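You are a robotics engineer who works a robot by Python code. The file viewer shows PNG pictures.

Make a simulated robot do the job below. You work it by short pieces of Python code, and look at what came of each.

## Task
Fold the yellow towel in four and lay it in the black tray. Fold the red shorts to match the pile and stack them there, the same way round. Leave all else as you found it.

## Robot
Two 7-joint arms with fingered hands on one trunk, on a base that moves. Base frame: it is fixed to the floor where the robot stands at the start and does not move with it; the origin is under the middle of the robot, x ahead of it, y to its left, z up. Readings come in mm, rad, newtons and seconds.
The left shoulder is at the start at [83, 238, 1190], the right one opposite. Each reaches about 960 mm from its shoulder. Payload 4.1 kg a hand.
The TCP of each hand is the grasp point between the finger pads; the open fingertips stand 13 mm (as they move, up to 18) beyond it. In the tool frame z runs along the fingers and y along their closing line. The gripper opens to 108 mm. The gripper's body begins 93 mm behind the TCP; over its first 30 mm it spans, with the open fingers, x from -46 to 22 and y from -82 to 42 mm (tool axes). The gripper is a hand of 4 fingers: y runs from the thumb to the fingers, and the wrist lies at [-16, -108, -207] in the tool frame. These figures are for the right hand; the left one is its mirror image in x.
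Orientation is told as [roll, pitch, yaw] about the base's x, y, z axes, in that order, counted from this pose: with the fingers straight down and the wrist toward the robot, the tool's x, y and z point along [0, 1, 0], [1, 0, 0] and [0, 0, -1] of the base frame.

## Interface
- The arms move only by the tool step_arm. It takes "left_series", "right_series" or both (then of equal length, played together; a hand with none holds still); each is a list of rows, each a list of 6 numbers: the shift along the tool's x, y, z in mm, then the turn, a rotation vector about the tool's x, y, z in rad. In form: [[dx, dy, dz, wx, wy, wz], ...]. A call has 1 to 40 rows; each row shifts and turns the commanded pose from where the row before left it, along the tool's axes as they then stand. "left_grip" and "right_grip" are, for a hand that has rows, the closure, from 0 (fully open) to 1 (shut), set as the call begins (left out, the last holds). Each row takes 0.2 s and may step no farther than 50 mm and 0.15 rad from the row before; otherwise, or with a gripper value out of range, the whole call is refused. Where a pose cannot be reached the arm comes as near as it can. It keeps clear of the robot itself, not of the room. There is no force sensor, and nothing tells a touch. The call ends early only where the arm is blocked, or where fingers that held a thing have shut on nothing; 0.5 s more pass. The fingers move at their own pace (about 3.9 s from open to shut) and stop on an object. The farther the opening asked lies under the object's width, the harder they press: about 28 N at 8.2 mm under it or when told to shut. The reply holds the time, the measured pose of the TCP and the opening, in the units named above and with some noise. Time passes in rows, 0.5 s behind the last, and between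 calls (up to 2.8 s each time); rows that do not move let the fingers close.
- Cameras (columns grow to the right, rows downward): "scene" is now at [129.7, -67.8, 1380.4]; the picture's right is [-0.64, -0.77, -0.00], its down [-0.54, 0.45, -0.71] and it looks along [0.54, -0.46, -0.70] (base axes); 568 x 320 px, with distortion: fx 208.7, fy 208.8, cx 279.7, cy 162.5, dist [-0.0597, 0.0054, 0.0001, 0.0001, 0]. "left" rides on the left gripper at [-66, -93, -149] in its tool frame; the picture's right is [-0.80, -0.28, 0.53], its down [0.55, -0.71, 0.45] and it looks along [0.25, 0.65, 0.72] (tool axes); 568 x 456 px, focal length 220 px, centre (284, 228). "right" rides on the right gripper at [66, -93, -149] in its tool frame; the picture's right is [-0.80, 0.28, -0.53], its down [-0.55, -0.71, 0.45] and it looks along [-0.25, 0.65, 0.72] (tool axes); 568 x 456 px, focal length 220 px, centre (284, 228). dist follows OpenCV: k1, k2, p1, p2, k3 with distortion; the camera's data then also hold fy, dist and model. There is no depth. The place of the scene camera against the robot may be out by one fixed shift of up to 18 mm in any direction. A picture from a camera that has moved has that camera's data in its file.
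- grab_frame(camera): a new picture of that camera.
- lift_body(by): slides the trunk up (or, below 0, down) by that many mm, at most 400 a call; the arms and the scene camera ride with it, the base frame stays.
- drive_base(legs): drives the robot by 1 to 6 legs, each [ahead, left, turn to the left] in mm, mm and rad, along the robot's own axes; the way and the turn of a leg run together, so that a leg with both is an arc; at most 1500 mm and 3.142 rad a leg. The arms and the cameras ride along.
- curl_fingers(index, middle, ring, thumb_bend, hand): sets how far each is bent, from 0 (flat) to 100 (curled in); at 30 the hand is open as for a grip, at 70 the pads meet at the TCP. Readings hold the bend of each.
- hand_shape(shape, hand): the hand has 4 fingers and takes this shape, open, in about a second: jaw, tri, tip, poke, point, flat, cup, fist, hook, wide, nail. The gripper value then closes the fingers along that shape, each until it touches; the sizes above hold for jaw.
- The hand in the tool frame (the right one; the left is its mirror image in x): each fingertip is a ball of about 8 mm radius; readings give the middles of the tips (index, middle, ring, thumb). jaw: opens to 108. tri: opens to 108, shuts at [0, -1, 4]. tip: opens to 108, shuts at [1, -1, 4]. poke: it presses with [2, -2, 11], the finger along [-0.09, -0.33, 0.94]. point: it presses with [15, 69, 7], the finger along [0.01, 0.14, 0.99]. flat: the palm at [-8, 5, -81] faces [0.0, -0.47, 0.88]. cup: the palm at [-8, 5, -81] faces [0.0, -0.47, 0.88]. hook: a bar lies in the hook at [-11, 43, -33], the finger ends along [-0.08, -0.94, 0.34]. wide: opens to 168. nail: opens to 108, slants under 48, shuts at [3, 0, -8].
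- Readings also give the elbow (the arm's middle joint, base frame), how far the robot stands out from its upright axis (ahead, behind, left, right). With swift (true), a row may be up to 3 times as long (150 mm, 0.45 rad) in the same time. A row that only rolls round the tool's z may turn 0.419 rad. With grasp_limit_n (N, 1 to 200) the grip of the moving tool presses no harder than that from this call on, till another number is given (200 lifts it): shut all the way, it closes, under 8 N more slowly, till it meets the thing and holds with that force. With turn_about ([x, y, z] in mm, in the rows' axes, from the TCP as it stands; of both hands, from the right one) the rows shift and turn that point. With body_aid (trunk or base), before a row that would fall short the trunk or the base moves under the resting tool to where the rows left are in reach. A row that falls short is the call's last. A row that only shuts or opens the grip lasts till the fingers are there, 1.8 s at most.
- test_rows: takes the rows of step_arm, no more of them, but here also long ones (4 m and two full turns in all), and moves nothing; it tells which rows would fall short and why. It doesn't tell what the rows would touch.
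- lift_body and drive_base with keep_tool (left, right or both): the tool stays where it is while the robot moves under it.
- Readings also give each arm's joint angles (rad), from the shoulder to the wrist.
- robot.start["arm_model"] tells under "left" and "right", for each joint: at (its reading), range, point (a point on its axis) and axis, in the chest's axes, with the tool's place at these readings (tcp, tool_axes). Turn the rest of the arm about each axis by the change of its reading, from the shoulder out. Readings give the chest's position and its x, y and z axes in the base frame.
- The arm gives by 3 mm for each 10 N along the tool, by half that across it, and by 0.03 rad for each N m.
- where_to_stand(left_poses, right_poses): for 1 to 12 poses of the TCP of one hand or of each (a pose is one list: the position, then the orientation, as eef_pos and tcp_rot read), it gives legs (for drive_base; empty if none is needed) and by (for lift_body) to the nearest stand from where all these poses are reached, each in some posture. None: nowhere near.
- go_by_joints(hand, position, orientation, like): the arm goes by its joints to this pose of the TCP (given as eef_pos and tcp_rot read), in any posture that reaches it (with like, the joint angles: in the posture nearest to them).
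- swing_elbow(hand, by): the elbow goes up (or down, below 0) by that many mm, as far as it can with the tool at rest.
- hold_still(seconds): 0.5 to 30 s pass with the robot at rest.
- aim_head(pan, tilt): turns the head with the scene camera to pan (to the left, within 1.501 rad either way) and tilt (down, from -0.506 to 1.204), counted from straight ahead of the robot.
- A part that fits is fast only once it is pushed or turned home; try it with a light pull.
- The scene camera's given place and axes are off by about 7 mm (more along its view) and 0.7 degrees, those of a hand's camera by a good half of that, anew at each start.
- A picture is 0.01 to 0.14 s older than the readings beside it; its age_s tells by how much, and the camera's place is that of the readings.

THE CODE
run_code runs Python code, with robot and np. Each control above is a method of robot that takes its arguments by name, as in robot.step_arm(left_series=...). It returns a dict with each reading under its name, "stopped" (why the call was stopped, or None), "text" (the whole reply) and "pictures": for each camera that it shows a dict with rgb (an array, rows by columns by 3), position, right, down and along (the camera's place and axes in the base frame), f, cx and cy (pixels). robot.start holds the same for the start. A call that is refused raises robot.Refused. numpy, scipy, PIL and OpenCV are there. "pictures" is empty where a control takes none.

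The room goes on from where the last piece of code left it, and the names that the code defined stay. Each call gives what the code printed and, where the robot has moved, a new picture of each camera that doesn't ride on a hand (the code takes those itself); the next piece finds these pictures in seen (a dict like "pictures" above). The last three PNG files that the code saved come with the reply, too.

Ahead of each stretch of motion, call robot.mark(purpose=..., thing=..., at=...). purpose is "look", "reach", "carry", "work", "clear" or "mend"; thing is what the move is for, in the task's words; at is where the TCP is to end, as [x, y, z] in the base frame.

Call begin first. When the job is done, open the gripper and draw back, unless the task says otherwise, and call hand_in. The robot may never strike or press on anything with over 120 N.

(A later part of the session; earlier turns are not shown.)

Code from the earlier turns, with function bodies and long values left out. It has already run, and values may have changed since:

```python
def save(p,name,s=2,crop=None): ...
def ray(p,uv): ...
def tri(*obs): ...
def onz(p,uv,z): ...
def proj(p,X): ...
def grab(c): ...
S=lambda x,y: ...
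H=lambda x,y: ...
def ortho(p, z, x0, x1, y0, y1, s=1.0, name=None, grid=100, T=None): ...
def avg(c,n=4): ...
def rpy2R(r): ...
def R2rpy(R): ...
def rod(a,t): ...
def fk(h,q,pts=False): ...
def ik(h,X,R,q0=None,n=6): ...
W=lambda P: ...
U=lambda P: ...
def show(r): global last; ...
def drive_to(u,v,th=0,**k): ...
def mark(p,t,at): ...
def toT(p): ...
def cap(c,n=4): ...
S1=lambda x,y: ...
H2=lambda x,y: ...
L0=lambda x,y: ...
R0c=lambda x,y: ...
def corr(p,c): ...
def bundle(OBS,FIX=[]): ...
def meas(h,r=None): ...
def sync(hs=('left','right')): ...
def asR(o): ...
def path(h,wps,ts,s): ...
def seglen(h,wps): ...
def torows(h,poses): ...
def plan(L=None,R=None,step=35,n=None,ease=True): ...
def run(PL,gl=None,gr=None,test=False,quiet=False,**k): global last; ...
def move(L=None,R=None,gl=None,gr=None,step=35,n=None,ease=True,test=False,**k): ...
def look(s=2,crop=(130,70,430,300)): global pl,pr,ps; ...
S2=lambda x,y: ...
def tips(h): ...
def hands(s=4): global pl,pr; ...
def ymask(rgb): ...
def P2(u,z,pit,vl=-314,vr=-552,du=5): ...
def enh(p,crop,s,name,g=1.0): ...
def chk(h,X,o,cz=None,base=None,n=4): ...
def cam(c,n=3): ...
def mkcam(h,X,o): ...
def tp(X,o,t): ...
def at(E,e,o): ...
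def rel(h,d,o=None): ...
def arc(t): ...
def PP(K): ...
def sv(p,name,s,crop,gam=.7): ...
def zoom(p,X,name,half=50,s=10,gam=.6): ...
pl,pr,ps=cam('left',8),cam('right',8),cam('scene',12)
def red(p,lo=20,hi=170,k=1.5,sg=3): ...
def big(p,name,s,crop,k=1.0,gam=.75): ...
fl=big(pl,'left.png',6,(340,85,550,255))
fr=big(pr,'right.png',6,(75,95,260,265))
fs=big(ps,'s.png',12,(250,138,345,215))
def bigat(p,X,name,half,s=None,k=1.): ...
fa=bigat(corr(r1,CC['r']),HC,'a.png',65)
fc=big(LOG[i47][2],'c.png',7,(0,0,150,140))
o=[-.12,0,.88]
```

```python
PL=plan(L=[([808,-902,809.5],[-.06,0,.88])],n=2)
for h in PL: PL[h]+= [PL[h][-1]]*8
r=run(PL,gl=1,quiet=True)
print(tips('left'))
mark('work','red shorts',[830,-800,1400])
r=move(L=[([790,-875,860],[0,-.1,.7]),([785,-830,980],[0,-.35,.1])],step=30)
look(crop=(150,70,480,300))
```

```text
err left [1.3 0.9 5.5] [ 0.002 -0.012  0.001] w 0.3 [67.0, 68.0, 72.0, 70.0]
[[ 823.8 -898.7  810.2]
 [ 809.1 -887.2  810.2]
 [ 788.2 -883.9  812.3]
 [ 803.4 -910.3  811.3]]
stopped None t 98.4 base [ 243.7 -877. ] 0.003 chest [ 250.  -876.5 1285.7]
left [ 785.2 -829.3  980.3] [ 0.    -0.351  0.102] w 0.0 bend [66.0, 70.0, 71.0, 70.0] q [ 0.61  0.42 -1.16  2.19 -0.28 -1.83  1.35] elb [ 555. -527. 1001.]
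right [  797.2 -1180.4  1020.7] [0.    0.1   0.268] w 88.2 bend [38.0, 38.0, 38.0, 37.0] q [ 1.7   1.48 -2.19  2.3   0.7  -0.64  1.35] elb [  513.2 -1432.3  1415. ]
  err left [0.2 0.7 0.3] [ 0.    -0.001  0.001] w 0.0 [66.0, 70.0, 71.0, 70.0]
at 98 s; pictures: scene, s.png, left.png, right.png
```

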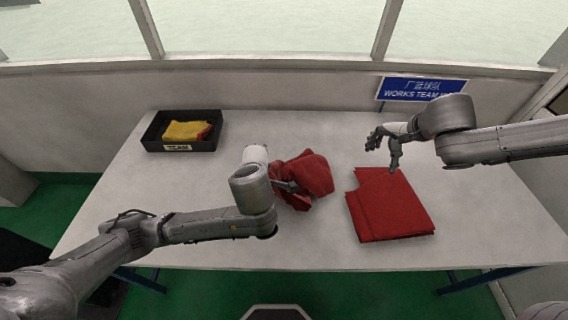

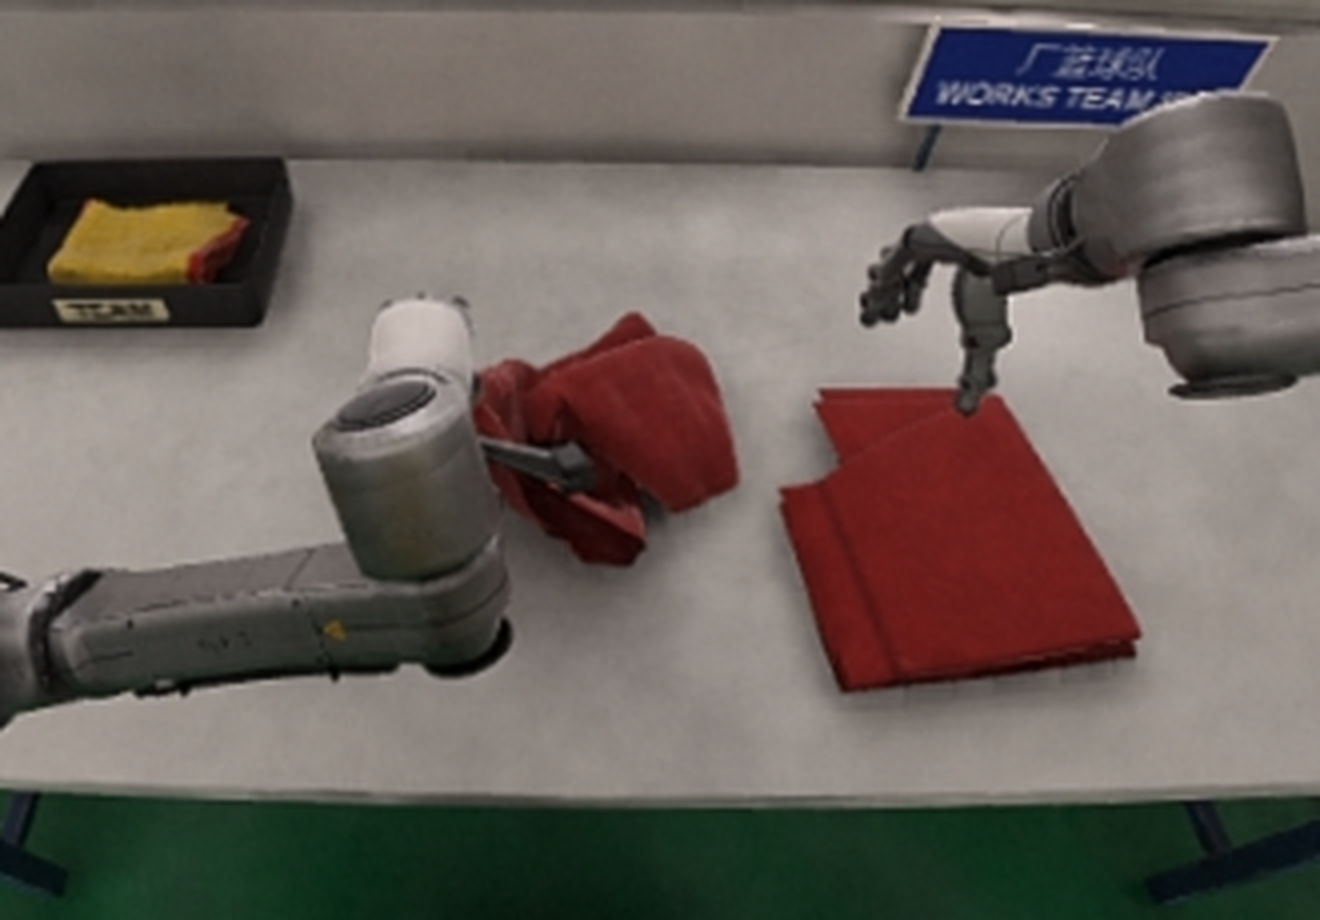

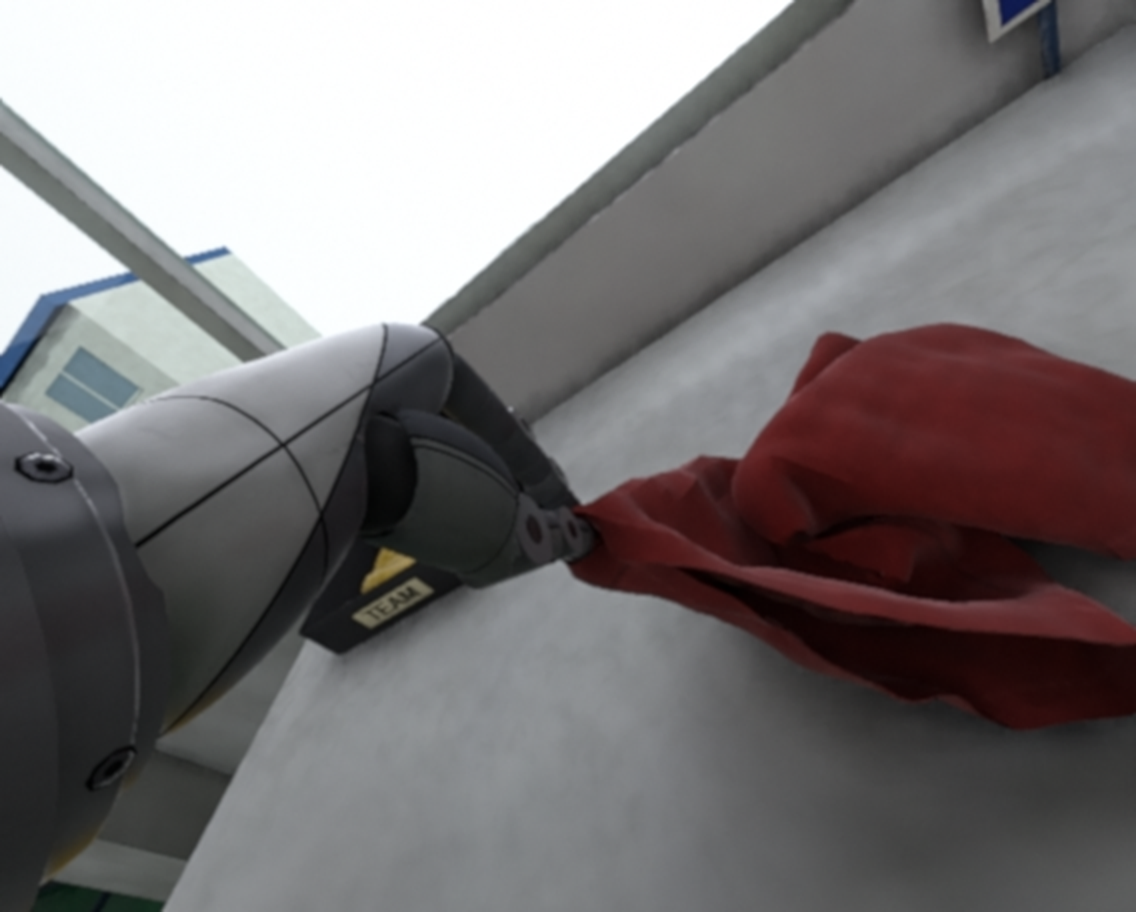

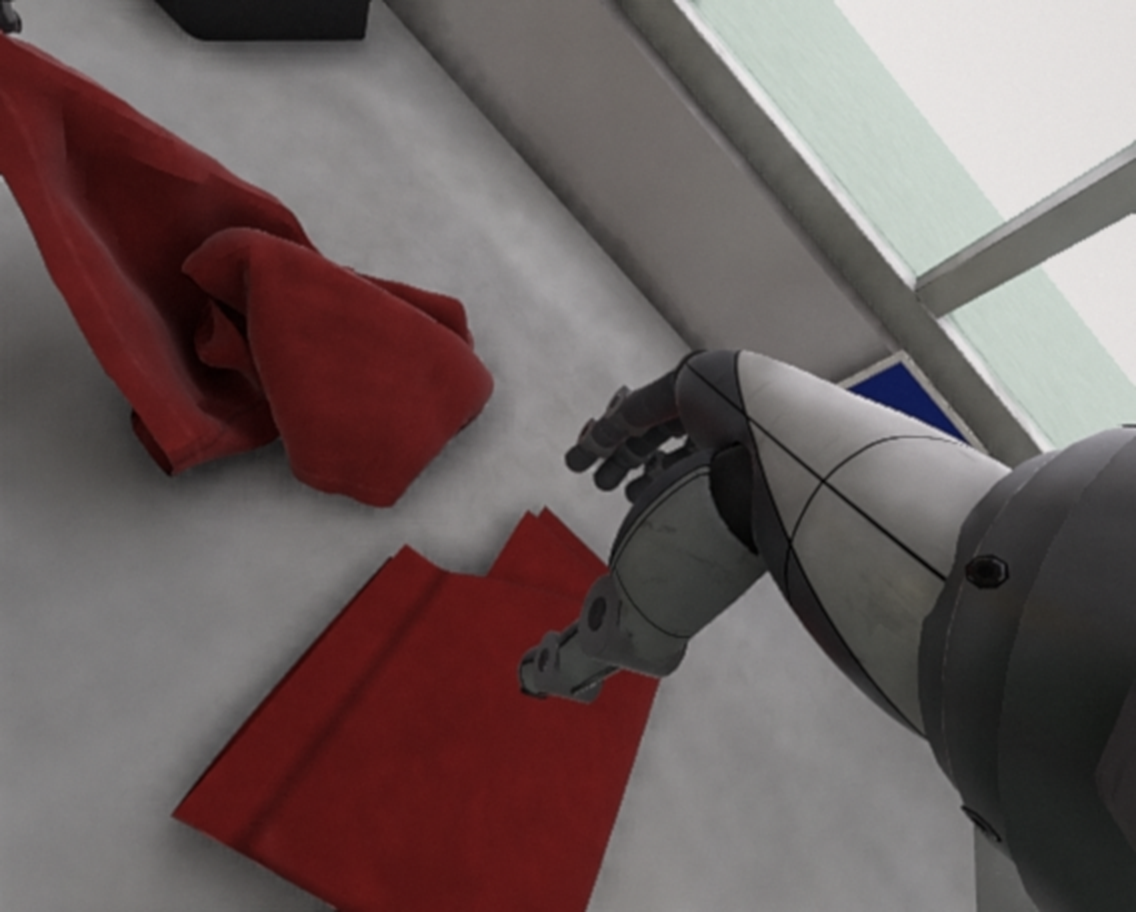

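```python
L=[([830,-830,1200],[0,-.75,-.3]),([850,-810,1440],[0,-1.05,-.55])]
R=[([760,-1170,1020],[0,-.3,.6]),([720,-1140,1020],[0,-.75,.9])]
move(L=L,R=R,step=32,test=True)
r=move(L=L,R=R,step=32)
look(crop=(130,0,460,280))
```

```text
every row is in reach
left fingertips at the last pose, as now bent (base frame): [[767.0, -901.0, 1448.0], [772.0, -888.0, 1445.0], [780.0, -872.0, 1443.0], [761.0, -894.0, 1436.0]]
right fingertips at the last pose, as now bent (base frame): [[619.0, -1173.0, 1050.0], [632.0, -1186.0, 1052.0], [643.0, -1201.0, 1055.0], [577.0, -1237.0, 984.0]]
stopped None t 103.2 base [ 243.7 -877. ] 0.003 chest [ 249.5 -876.2 1286.1]
left [ 850.1 -807.8 1439.6] [-0.007 -1.051 -0.537] w 0.0 bend [66.0, 70.0, 71.0, 70.0] q [ 1.09  0.87 -0.56  2.36  0.32 -1.1   1.08] elb [ 636.6 -413.8 1230. ]
right [  720.2 -1139.1  1020.3] [-0.005 -0.749  0.905] w 88.2 bend [38.0, 38.0, 38.0, 37.0] q [-0.23  1.03 -0.15  2.02 -0.83  0.5   1.69] elb [  281.7 -1439.5  1087. ]
  err left [ 0.1  2.2 -0.4] [-0.003  0.001  0.006] w 0.0 [66.0, 70.0, 71.0, 70.0]
  err right [0.2 0.9 0.3] [-0.003 -0.002  0.002] w 88.2 [38.0, 38.0, 38.0, 37.0]
at 109 s; pictures: scene, s.png, left.png, right.png
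```

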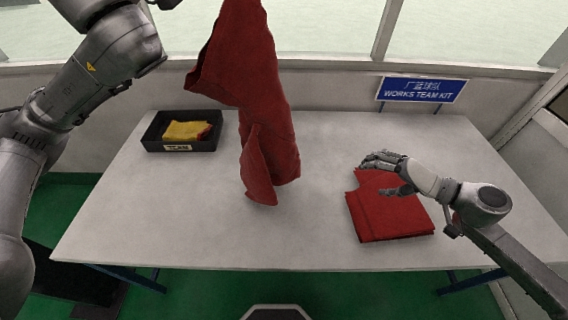

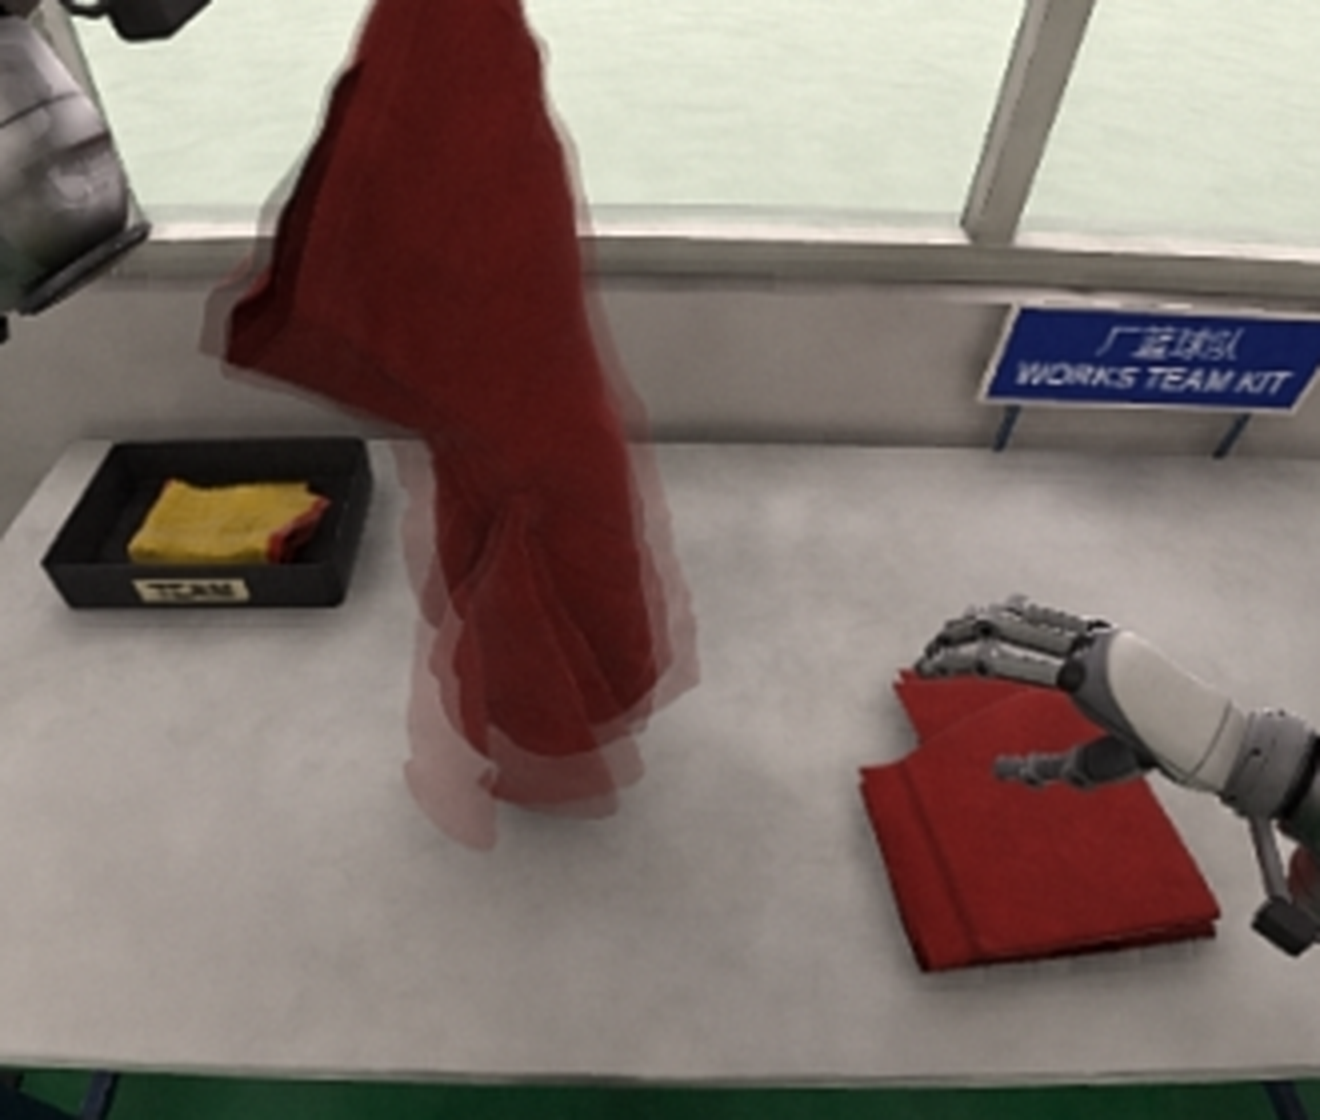

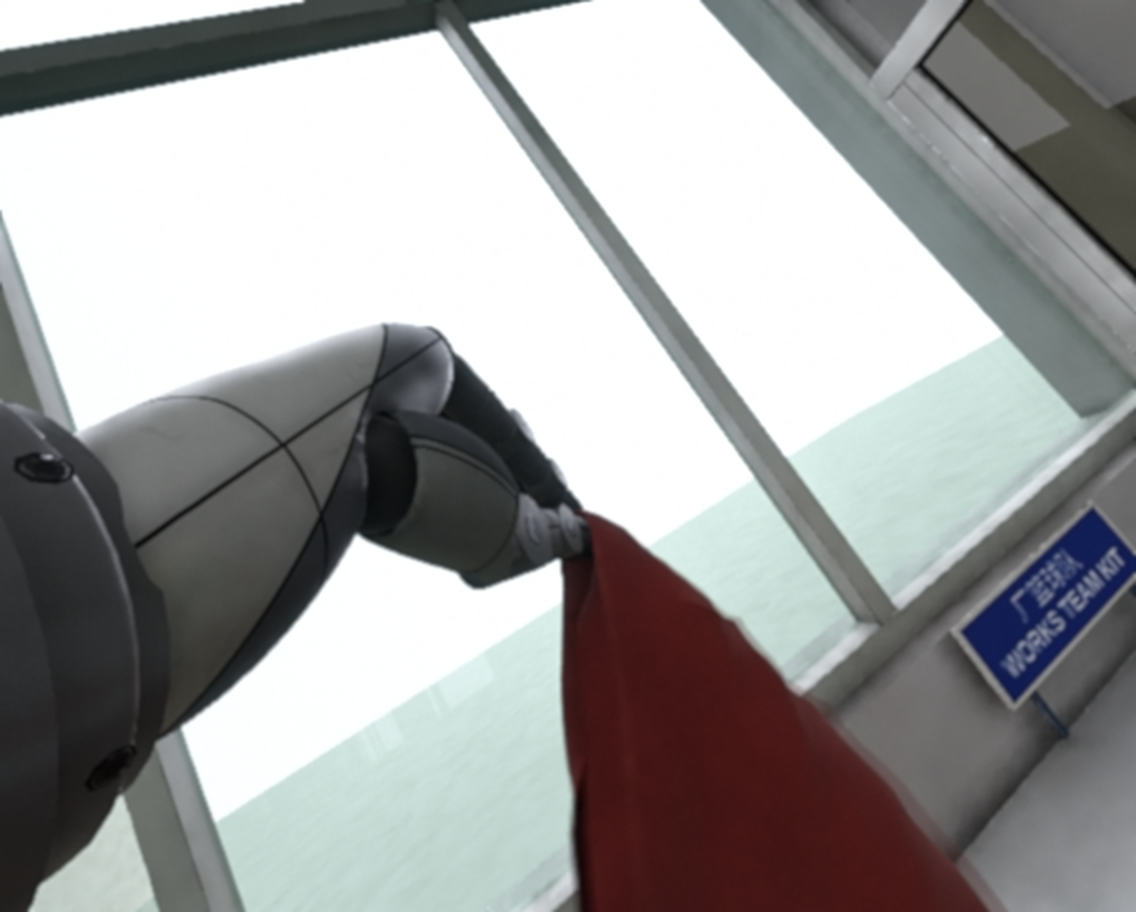

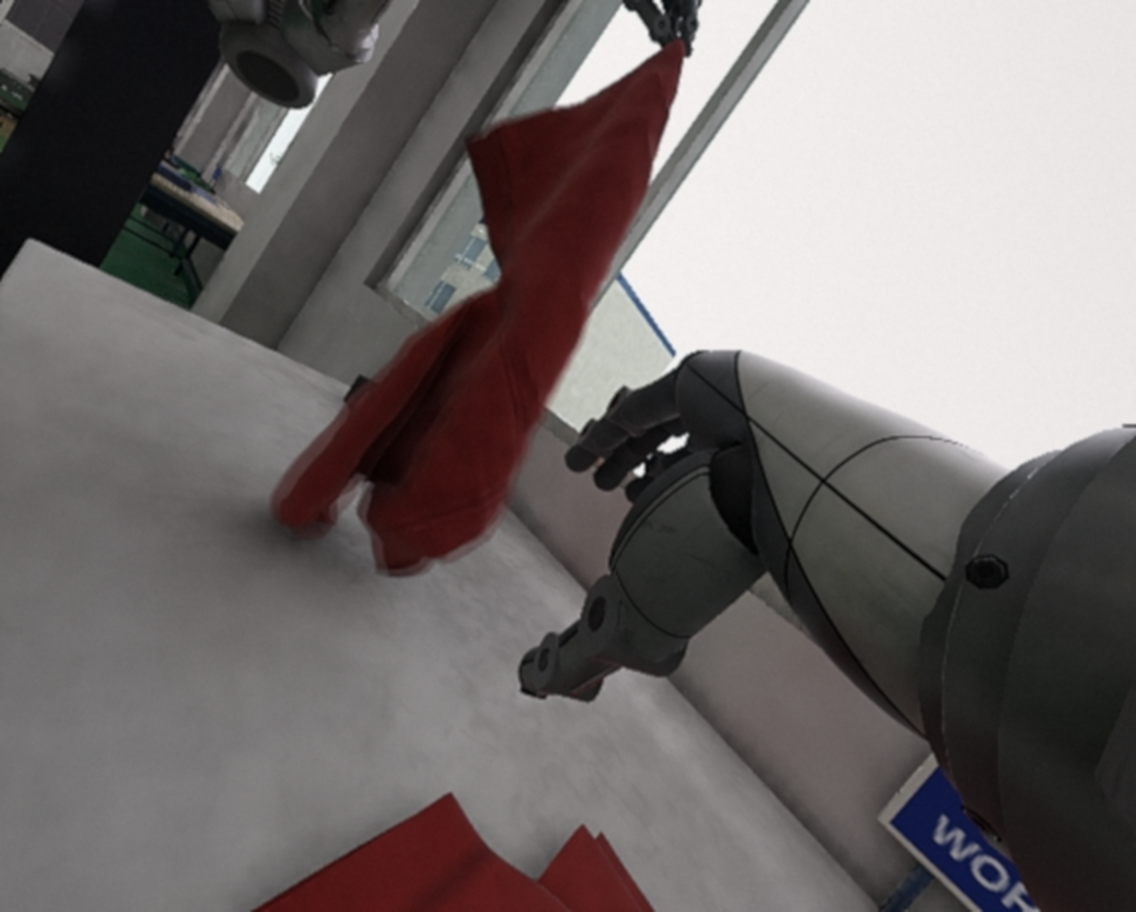

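```python
pr=cam('right',1);ps=cam('scene',1);pr2=cam('right',1);pl=cam('left',1)
print(np.abs(pr['rgb'].astype(int)-pr2['rgb']).mean(),(np.abs(pr['rgb'].astype(int)-pr2['rgb']).max(2)>40).sum())
pr=cam('right',3);ps=cam('scene',3)
fr=big(pr,'right.png',6,(120,110,320,300),gam=.7);fs=big(ps,'s.png',6,(170,0,330,220));save(pr,'left.png',8,(290,0,380,80))
```

```text
1.7131105345523432 99
at 112 s; pictures: right.png, s.png, left.png
```

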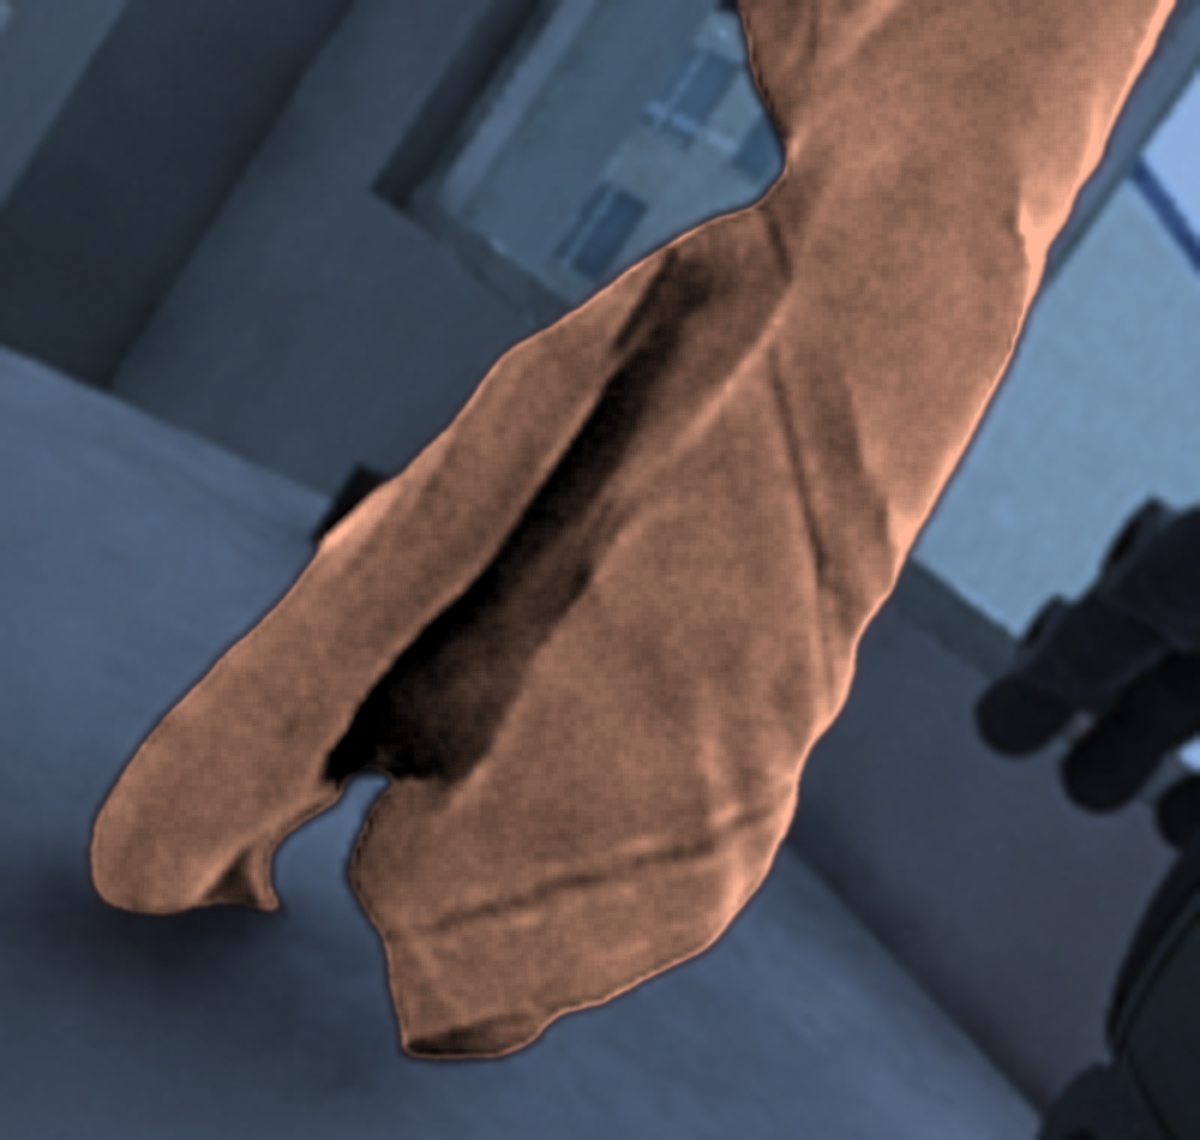

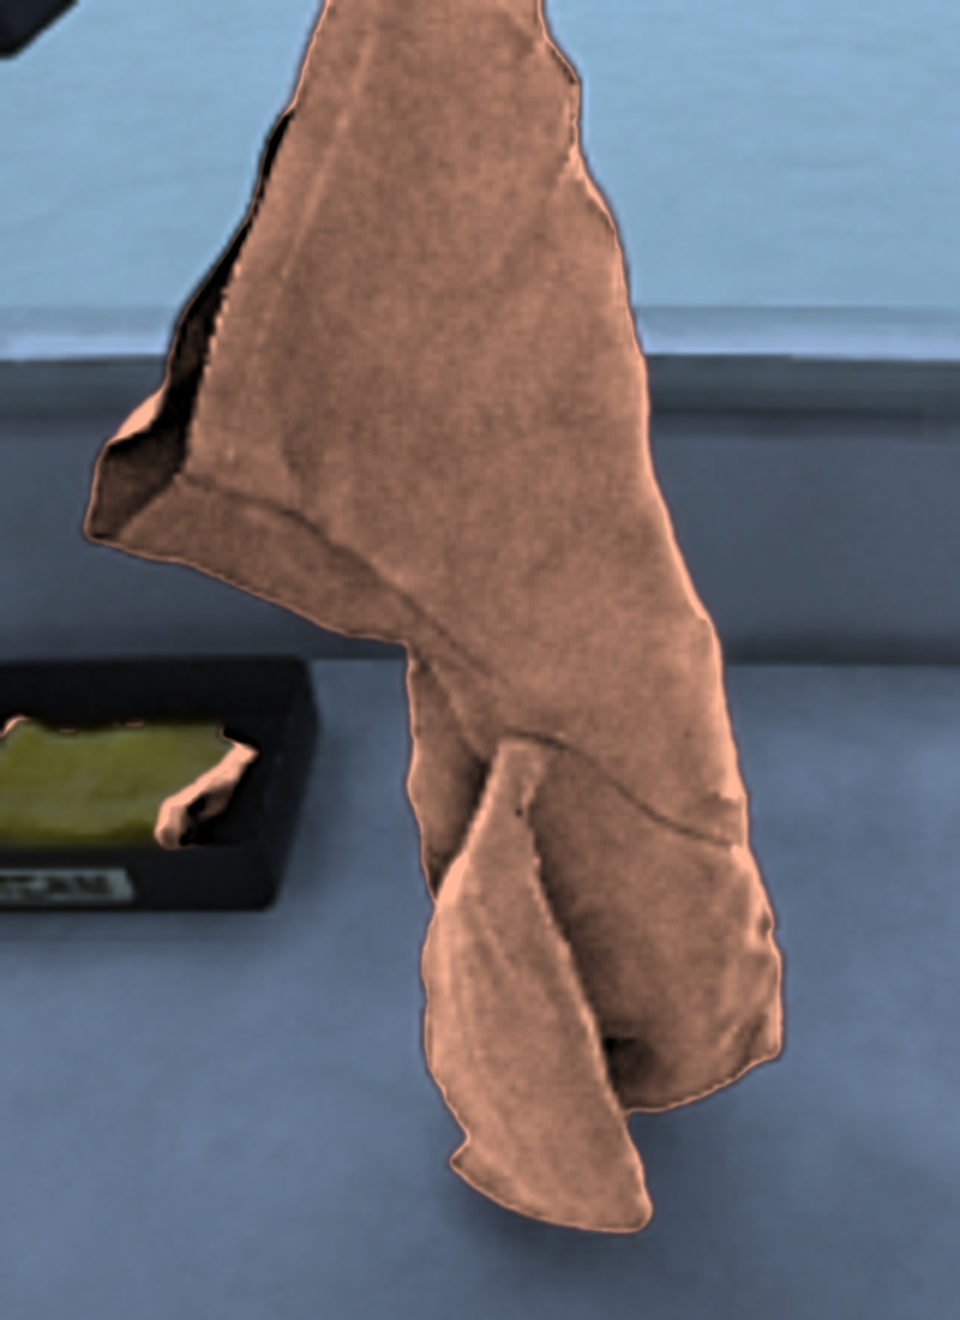

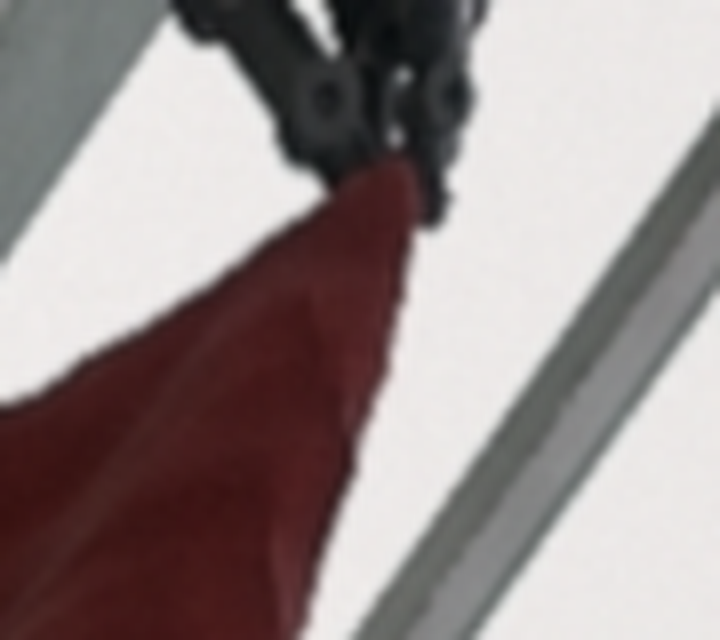

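```python
Hh=meas('left')[0]
print('crotch',tri(fr(760,205),fs(505,738)))
print('W-',tri(fr(405,1050),fs(628,1112)))
print('waist mid',tri(fr(720,935),fs(778,1050)))
print('centre seam',tri(fr(830,600),fs(738,843)))
print('leg low',tri(fr(275,908),fs(645,1228)),tri(fr(275,908),fs(452,1162)),tri(fr(100,890),fs(645,1228)))
for q in [(408,650),(410,790),(437,895)]:
    o_,d_=ray(*fs(*q));print(q,[((o_+d_*t).round(),round(np.linalg.norm(o_+d_*t-Hh))) for t in (600,680,760)])
move(L=[([850,-810,1440],[0,-.9,-1.9])],test=True)
chk('left',[850,-810,1440],[0,-.9,-1.9])
```

```text
crotch (array([ 825.4, -817.6, 1125.5]), [0.4, 0.4])
W- (array([ 861.1, -868.7,  795.1]), [5.6, 5.6])
waist mid (array([ 837.8, -965.2,  917. ]), [22.0, 22.0])
centre seam (array([ 858.7, -925.9, 1030.9]), [0.8, 0.8])
leg low (array([ 759.7, -884.6,  849.3]), [19.0, 19.0]) (array([ 846.9, -754.2,  771.8]), [15.2, 15.2]) (array([ 735.5, -879.4,  848.7]), [3.0, 3.0])
(408, 650) [(array([ 872., -770., 1139.]), 304), (array([ 936., -754., 1094.]), 360), (array([1001., -739., 1049.]), 424)]
(410, 790) [(array([ 833., -769., 1088.]), 354), (array([ 892., -754., 1037.]), 409), (array([ 952., -738.,  985.]), 470)]
(437, 895) [(array([ 801., -781., 1051.]), 393), (array([ 856., -767.,  995.]), 447), (array([ 911., -753.,  938.]), 508)]
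every row is in reach
left fingertips at the last pose, as now bent (base frame): [[753.0, -902.0, 1447.0], [767.0, -903.0, 1444.0], [784.0, -906.0, 1442.0], [759.0, -891.0, 1437.0]]
left [850, -810, 1440] [ 0.  -0.9 -1.9] 0.0 [ 1.57  0.96 -1.27  1.22  0.09  1.31  1.7 ] elb [ 660. -441. 1376.] wr [ 940. -598. 1484.]
at 112 s; pictures: scene
```

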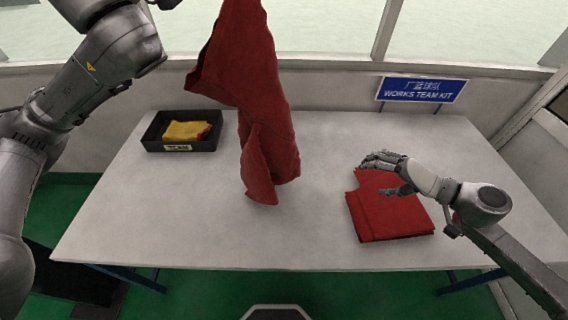

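```python
mark('work','red shorts',[830,-780,1440])
r=move(L=[([830,-780,1440],[0,-.85,-1.85])],step=30)
robot.hold_still(seconds=3)
pr=cam('right',3);ps=cam('scene',3);pl=cam('left',1)
fr=big(pr,'right.png',5,(110,0,370,300));fs=big(ps,'s.png',6,(160,0,330,220));save(pl,'left.png',2)
```

```text
stopped None t 116.2 base [ 243.7 -877. ] 0.003 chest [ 250.  -875.9 1282.5]
left [ 830.  -778.2 1439.2] [-0.005 -0.855 -1.84 ] w 0.0 bend [66.0, 70.0, 71.0, 70.0] q [ 1.28  0.84 -0.28  1.45  2.52 -1.36 -0.66] elb [ 660.  -435.5 1291. ]
right [  720.1 -1138.9  1020.3] [-0.005 -0.747  0.906] w 88.2 bend [38.0, 38.0, 38.0, 37.0] q [-0.23  1.04 -0.15  2.03 -0.83  0.49  1.7 ] elb [  281.9 -1441.5  1086. ]
  err left [-0.   1.8 -0.8] [-0.004  0.005  0.007] w 0.0 [66.0, 70.0, 71.0, 70.0]
at 120 s; pictures: scene, right.png, s.png, left.png
```

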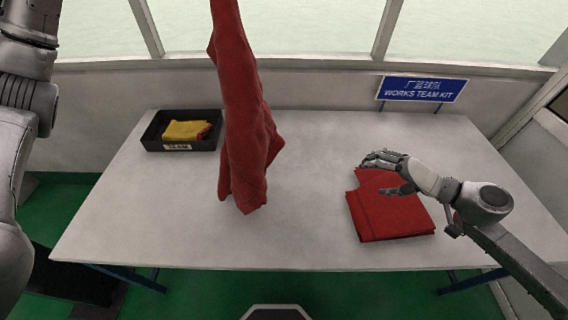

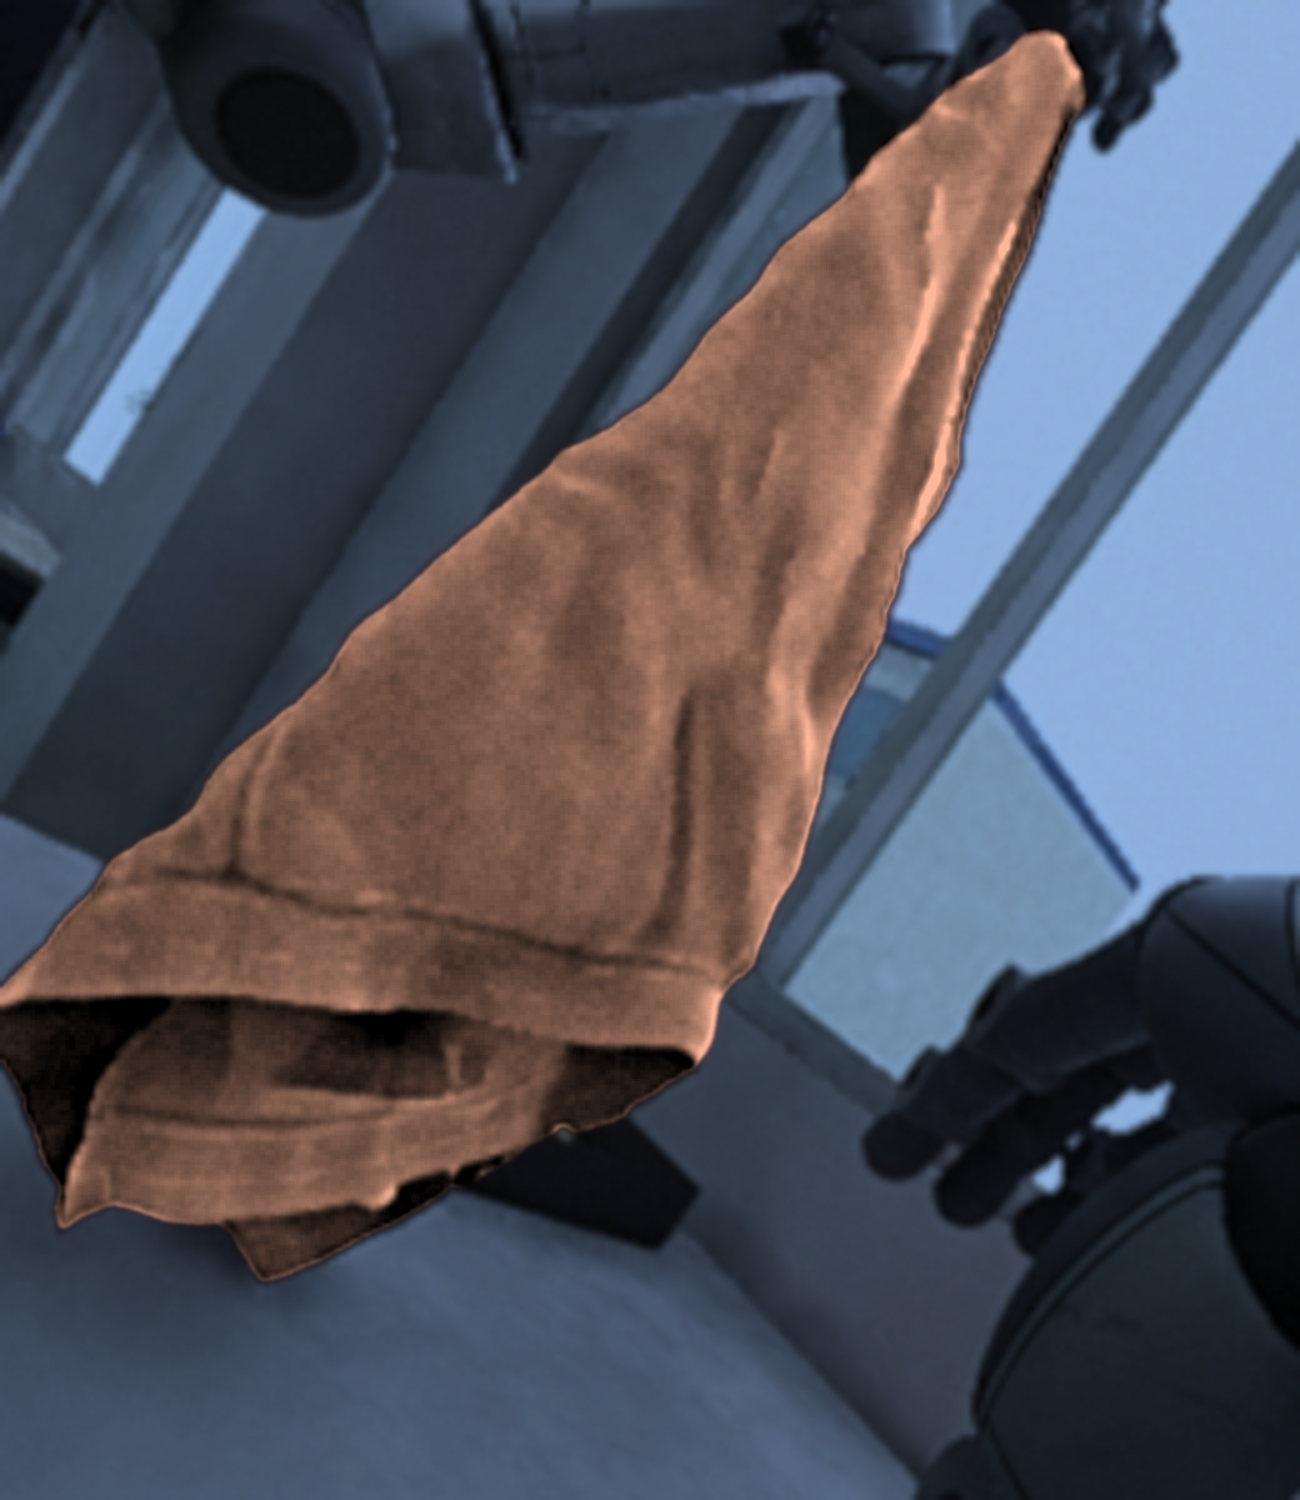

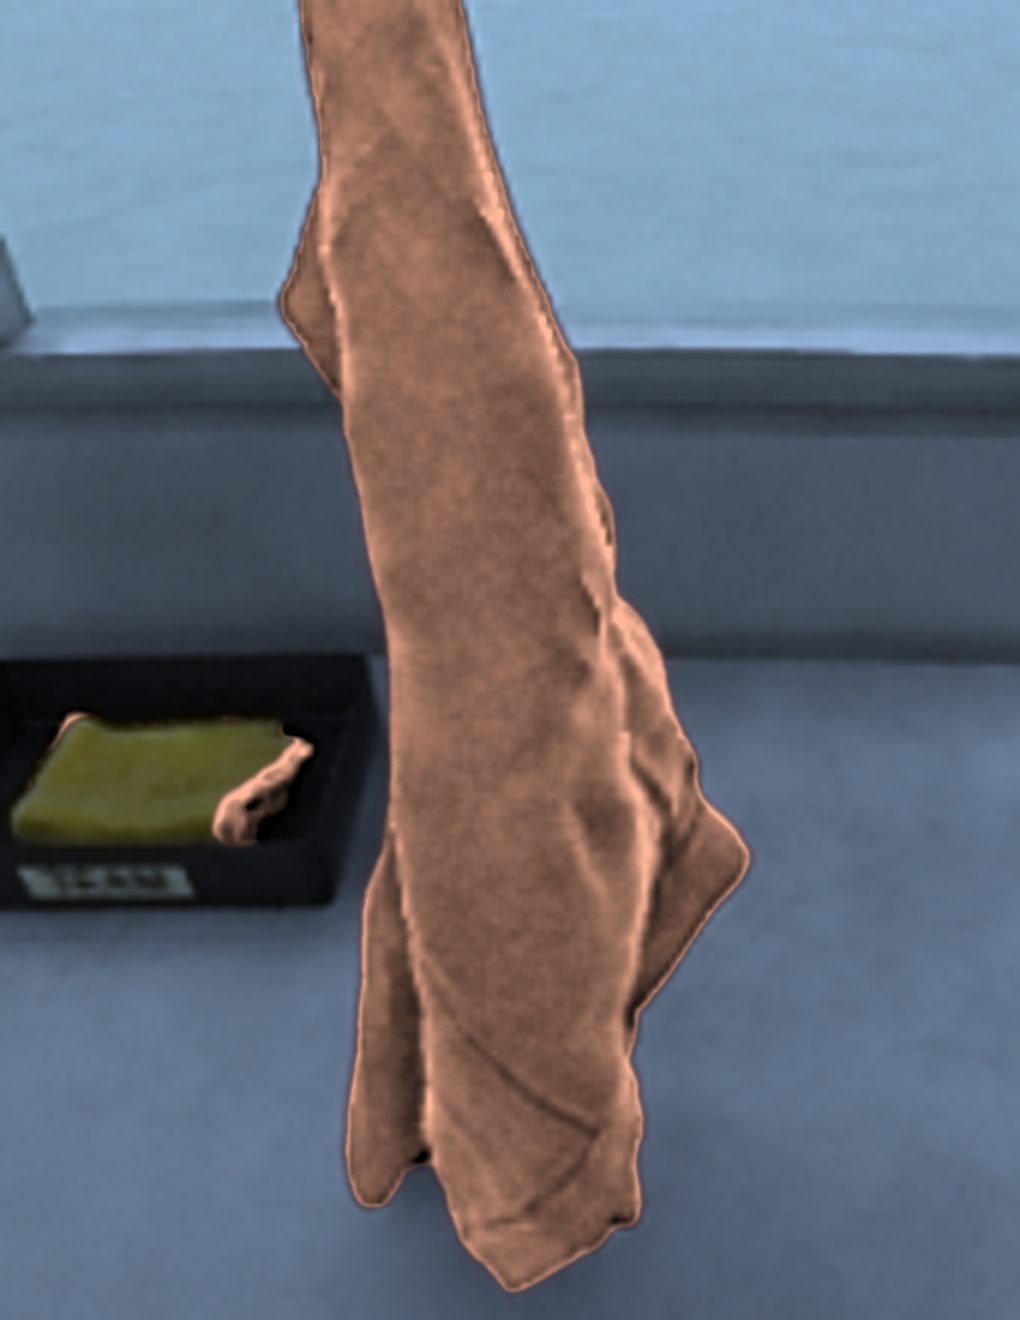

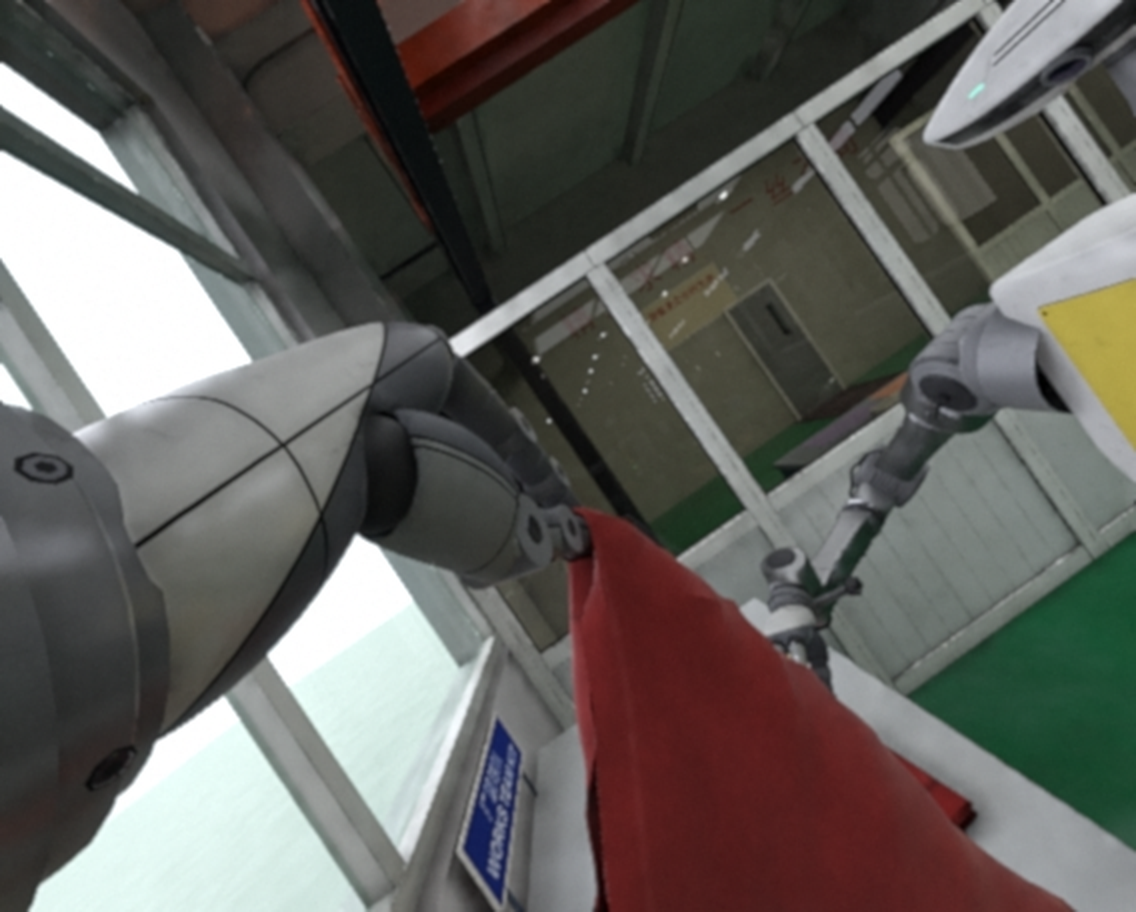

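```python
Wp=tri(fr(700,1062),fs(748,858));print('W+',Wp)
print('band seam at side',tri(fr(725,980),fs(700,800)))
print('pocket top',tri(fr(655,950),fs(672,835)))
print('pocket bottom',tri(fr(690,690),fs(615,640)))
print('centre at band',tri(fr(237,875),fs(600,1135)))
print('W-',tri(fr(62,1225),fs(512,1288)),tri(fr(0,1000),fs(635,1220)))
print(np.linalg.norm(Wp[0]-meas('left')[0]))
pr=cam('right',6);fr2=big(pr,'right.png',10,(190,120,300,250));ps=cam('scene',6);fs2=big(ps,'s.png',14,(240,90,300,180))
```

```text
W+ (array([ 864.6, -901.4, 1013.6]), [1.4, 1.4])
band seam at side (array([ 872.9, -876.2, 1046.1]), [1.3, 1.3])
pocket top (array([ 847.8, -861.3, 1041.6]), [1.5, 1.5])
pocket bottom (array([ 827.3, -831.8, 1150.1]), [19.6, 19.6])
centre at band (array([ 708.5, -831.6,  984. ]), [0.5, 0.5])
W- (array([ 736.9, -767.9,  799.9]), [11.8, 11.8]) (array([ 679.9, -845.4,  925.9]), [15.7, 15.7])
444.4308309514138
at 120 s; pictures: right.png, s.png
```

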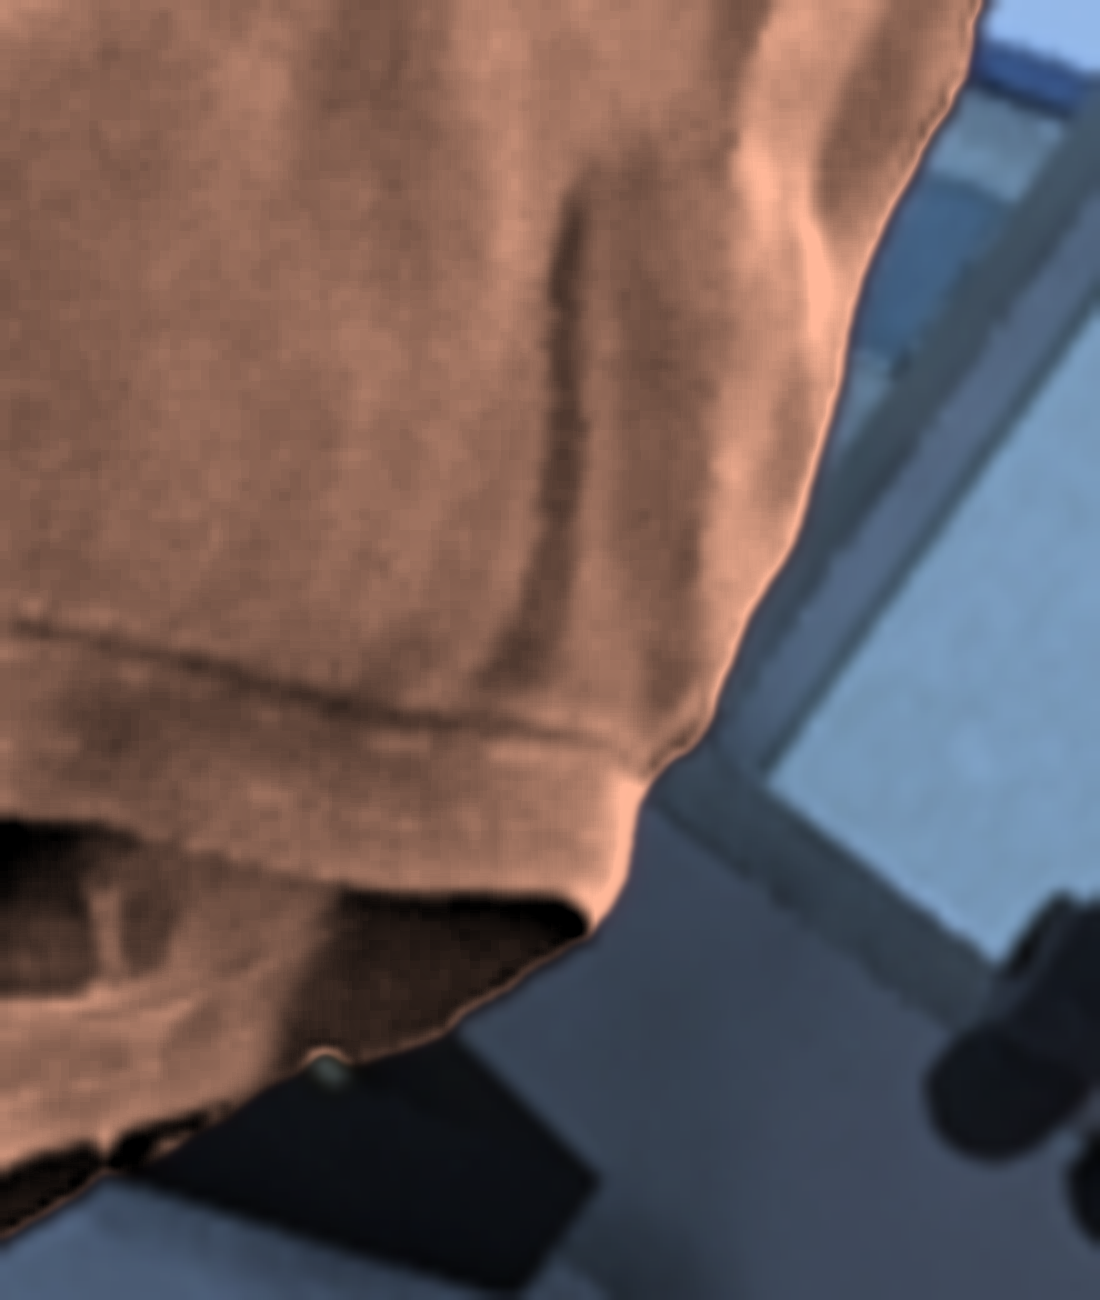

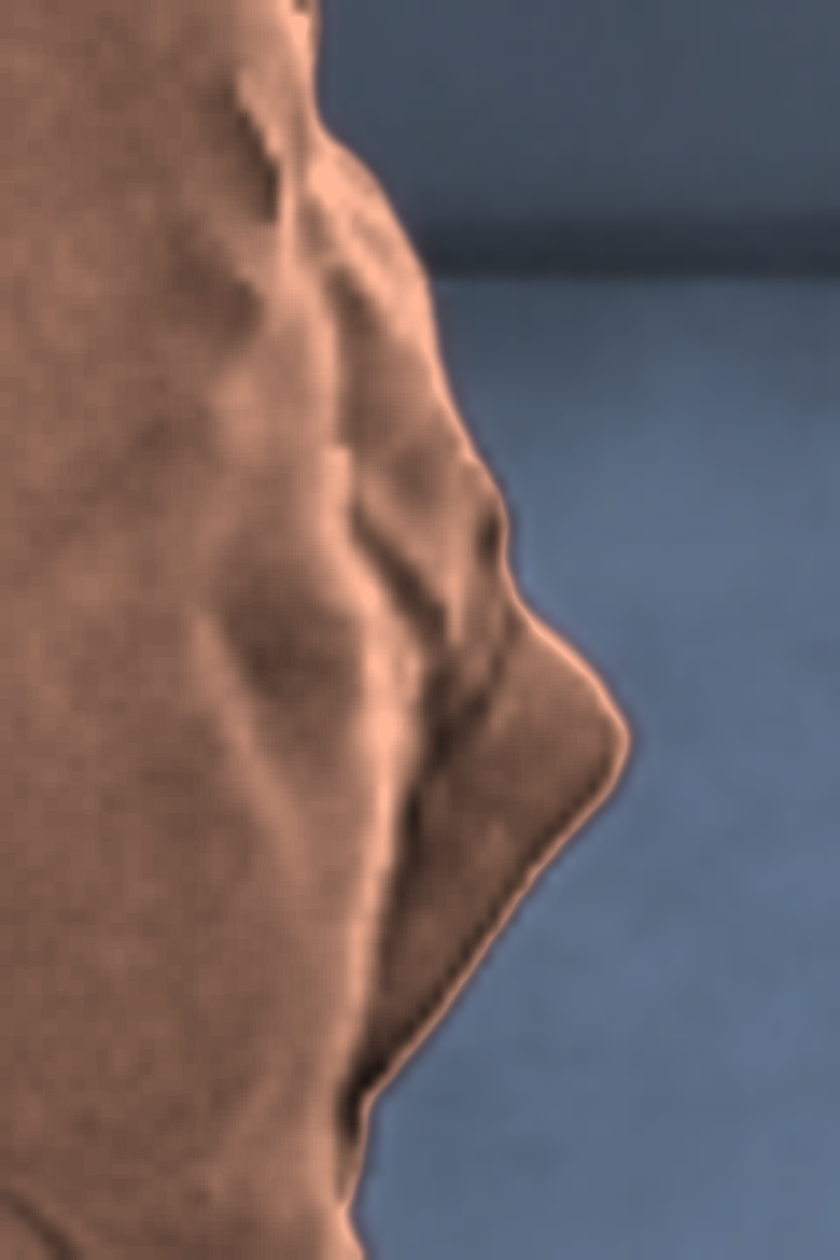

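```python
def onplane(obs,P,n):
    o,d=ray(*obs);return o+d*((np.array(P)-o)@n)/(d@n)
a_=np.array([8,25,32.]);a_/=np.linalg.norm(a_)
for q in [(620,1115),(460,1185),(265,1280)]: print((onplane(fr(*q),Wp[0],a_)-Wp[0]).round())
def frame(z,y):
    z=np.array(z,float);z/=np.linalg.norm(z);y=np.array(y,float);y-=z*(y@z);y/=np.linalg.norm(y);return np.array([np.cross(y,z),y,z]).T
RG=frame([-.38,.82,-.42],[.9,.42,0]);PG=np.array([855,-875,1020.])
R=[([800,-1040,1060],[.5,-.3,.6]),(PG-75*RG[:,2],RG)]
print(R2rpy(RG))
move(R=R+[(PG,RG)],test=True);chk('right',PG,RG)
```

```text
[ 27.  52. -47.]
[  69.  177. -156.]
[ 174.  462. -404.]
[ 1.1357686  -0.00102188  0.43442826]
every row is in reach
right fingertips at the last pose, as now bent (base frame): [[804.0, -934.0, 1025.0], [807.0, -943.0, 1009.0], [811.0, -953.0, 994.0], [712.0, -974.0, 1013.0]]
right [ 855. -875. 1020.]  0.0 [ 0.79  0.81 -0.91  1.83  1.72 -0.51  0.65] elb [  593. -1336.  1120.] wr [  839. -1097.  1092.]
at 120 s; pictures: scene
```

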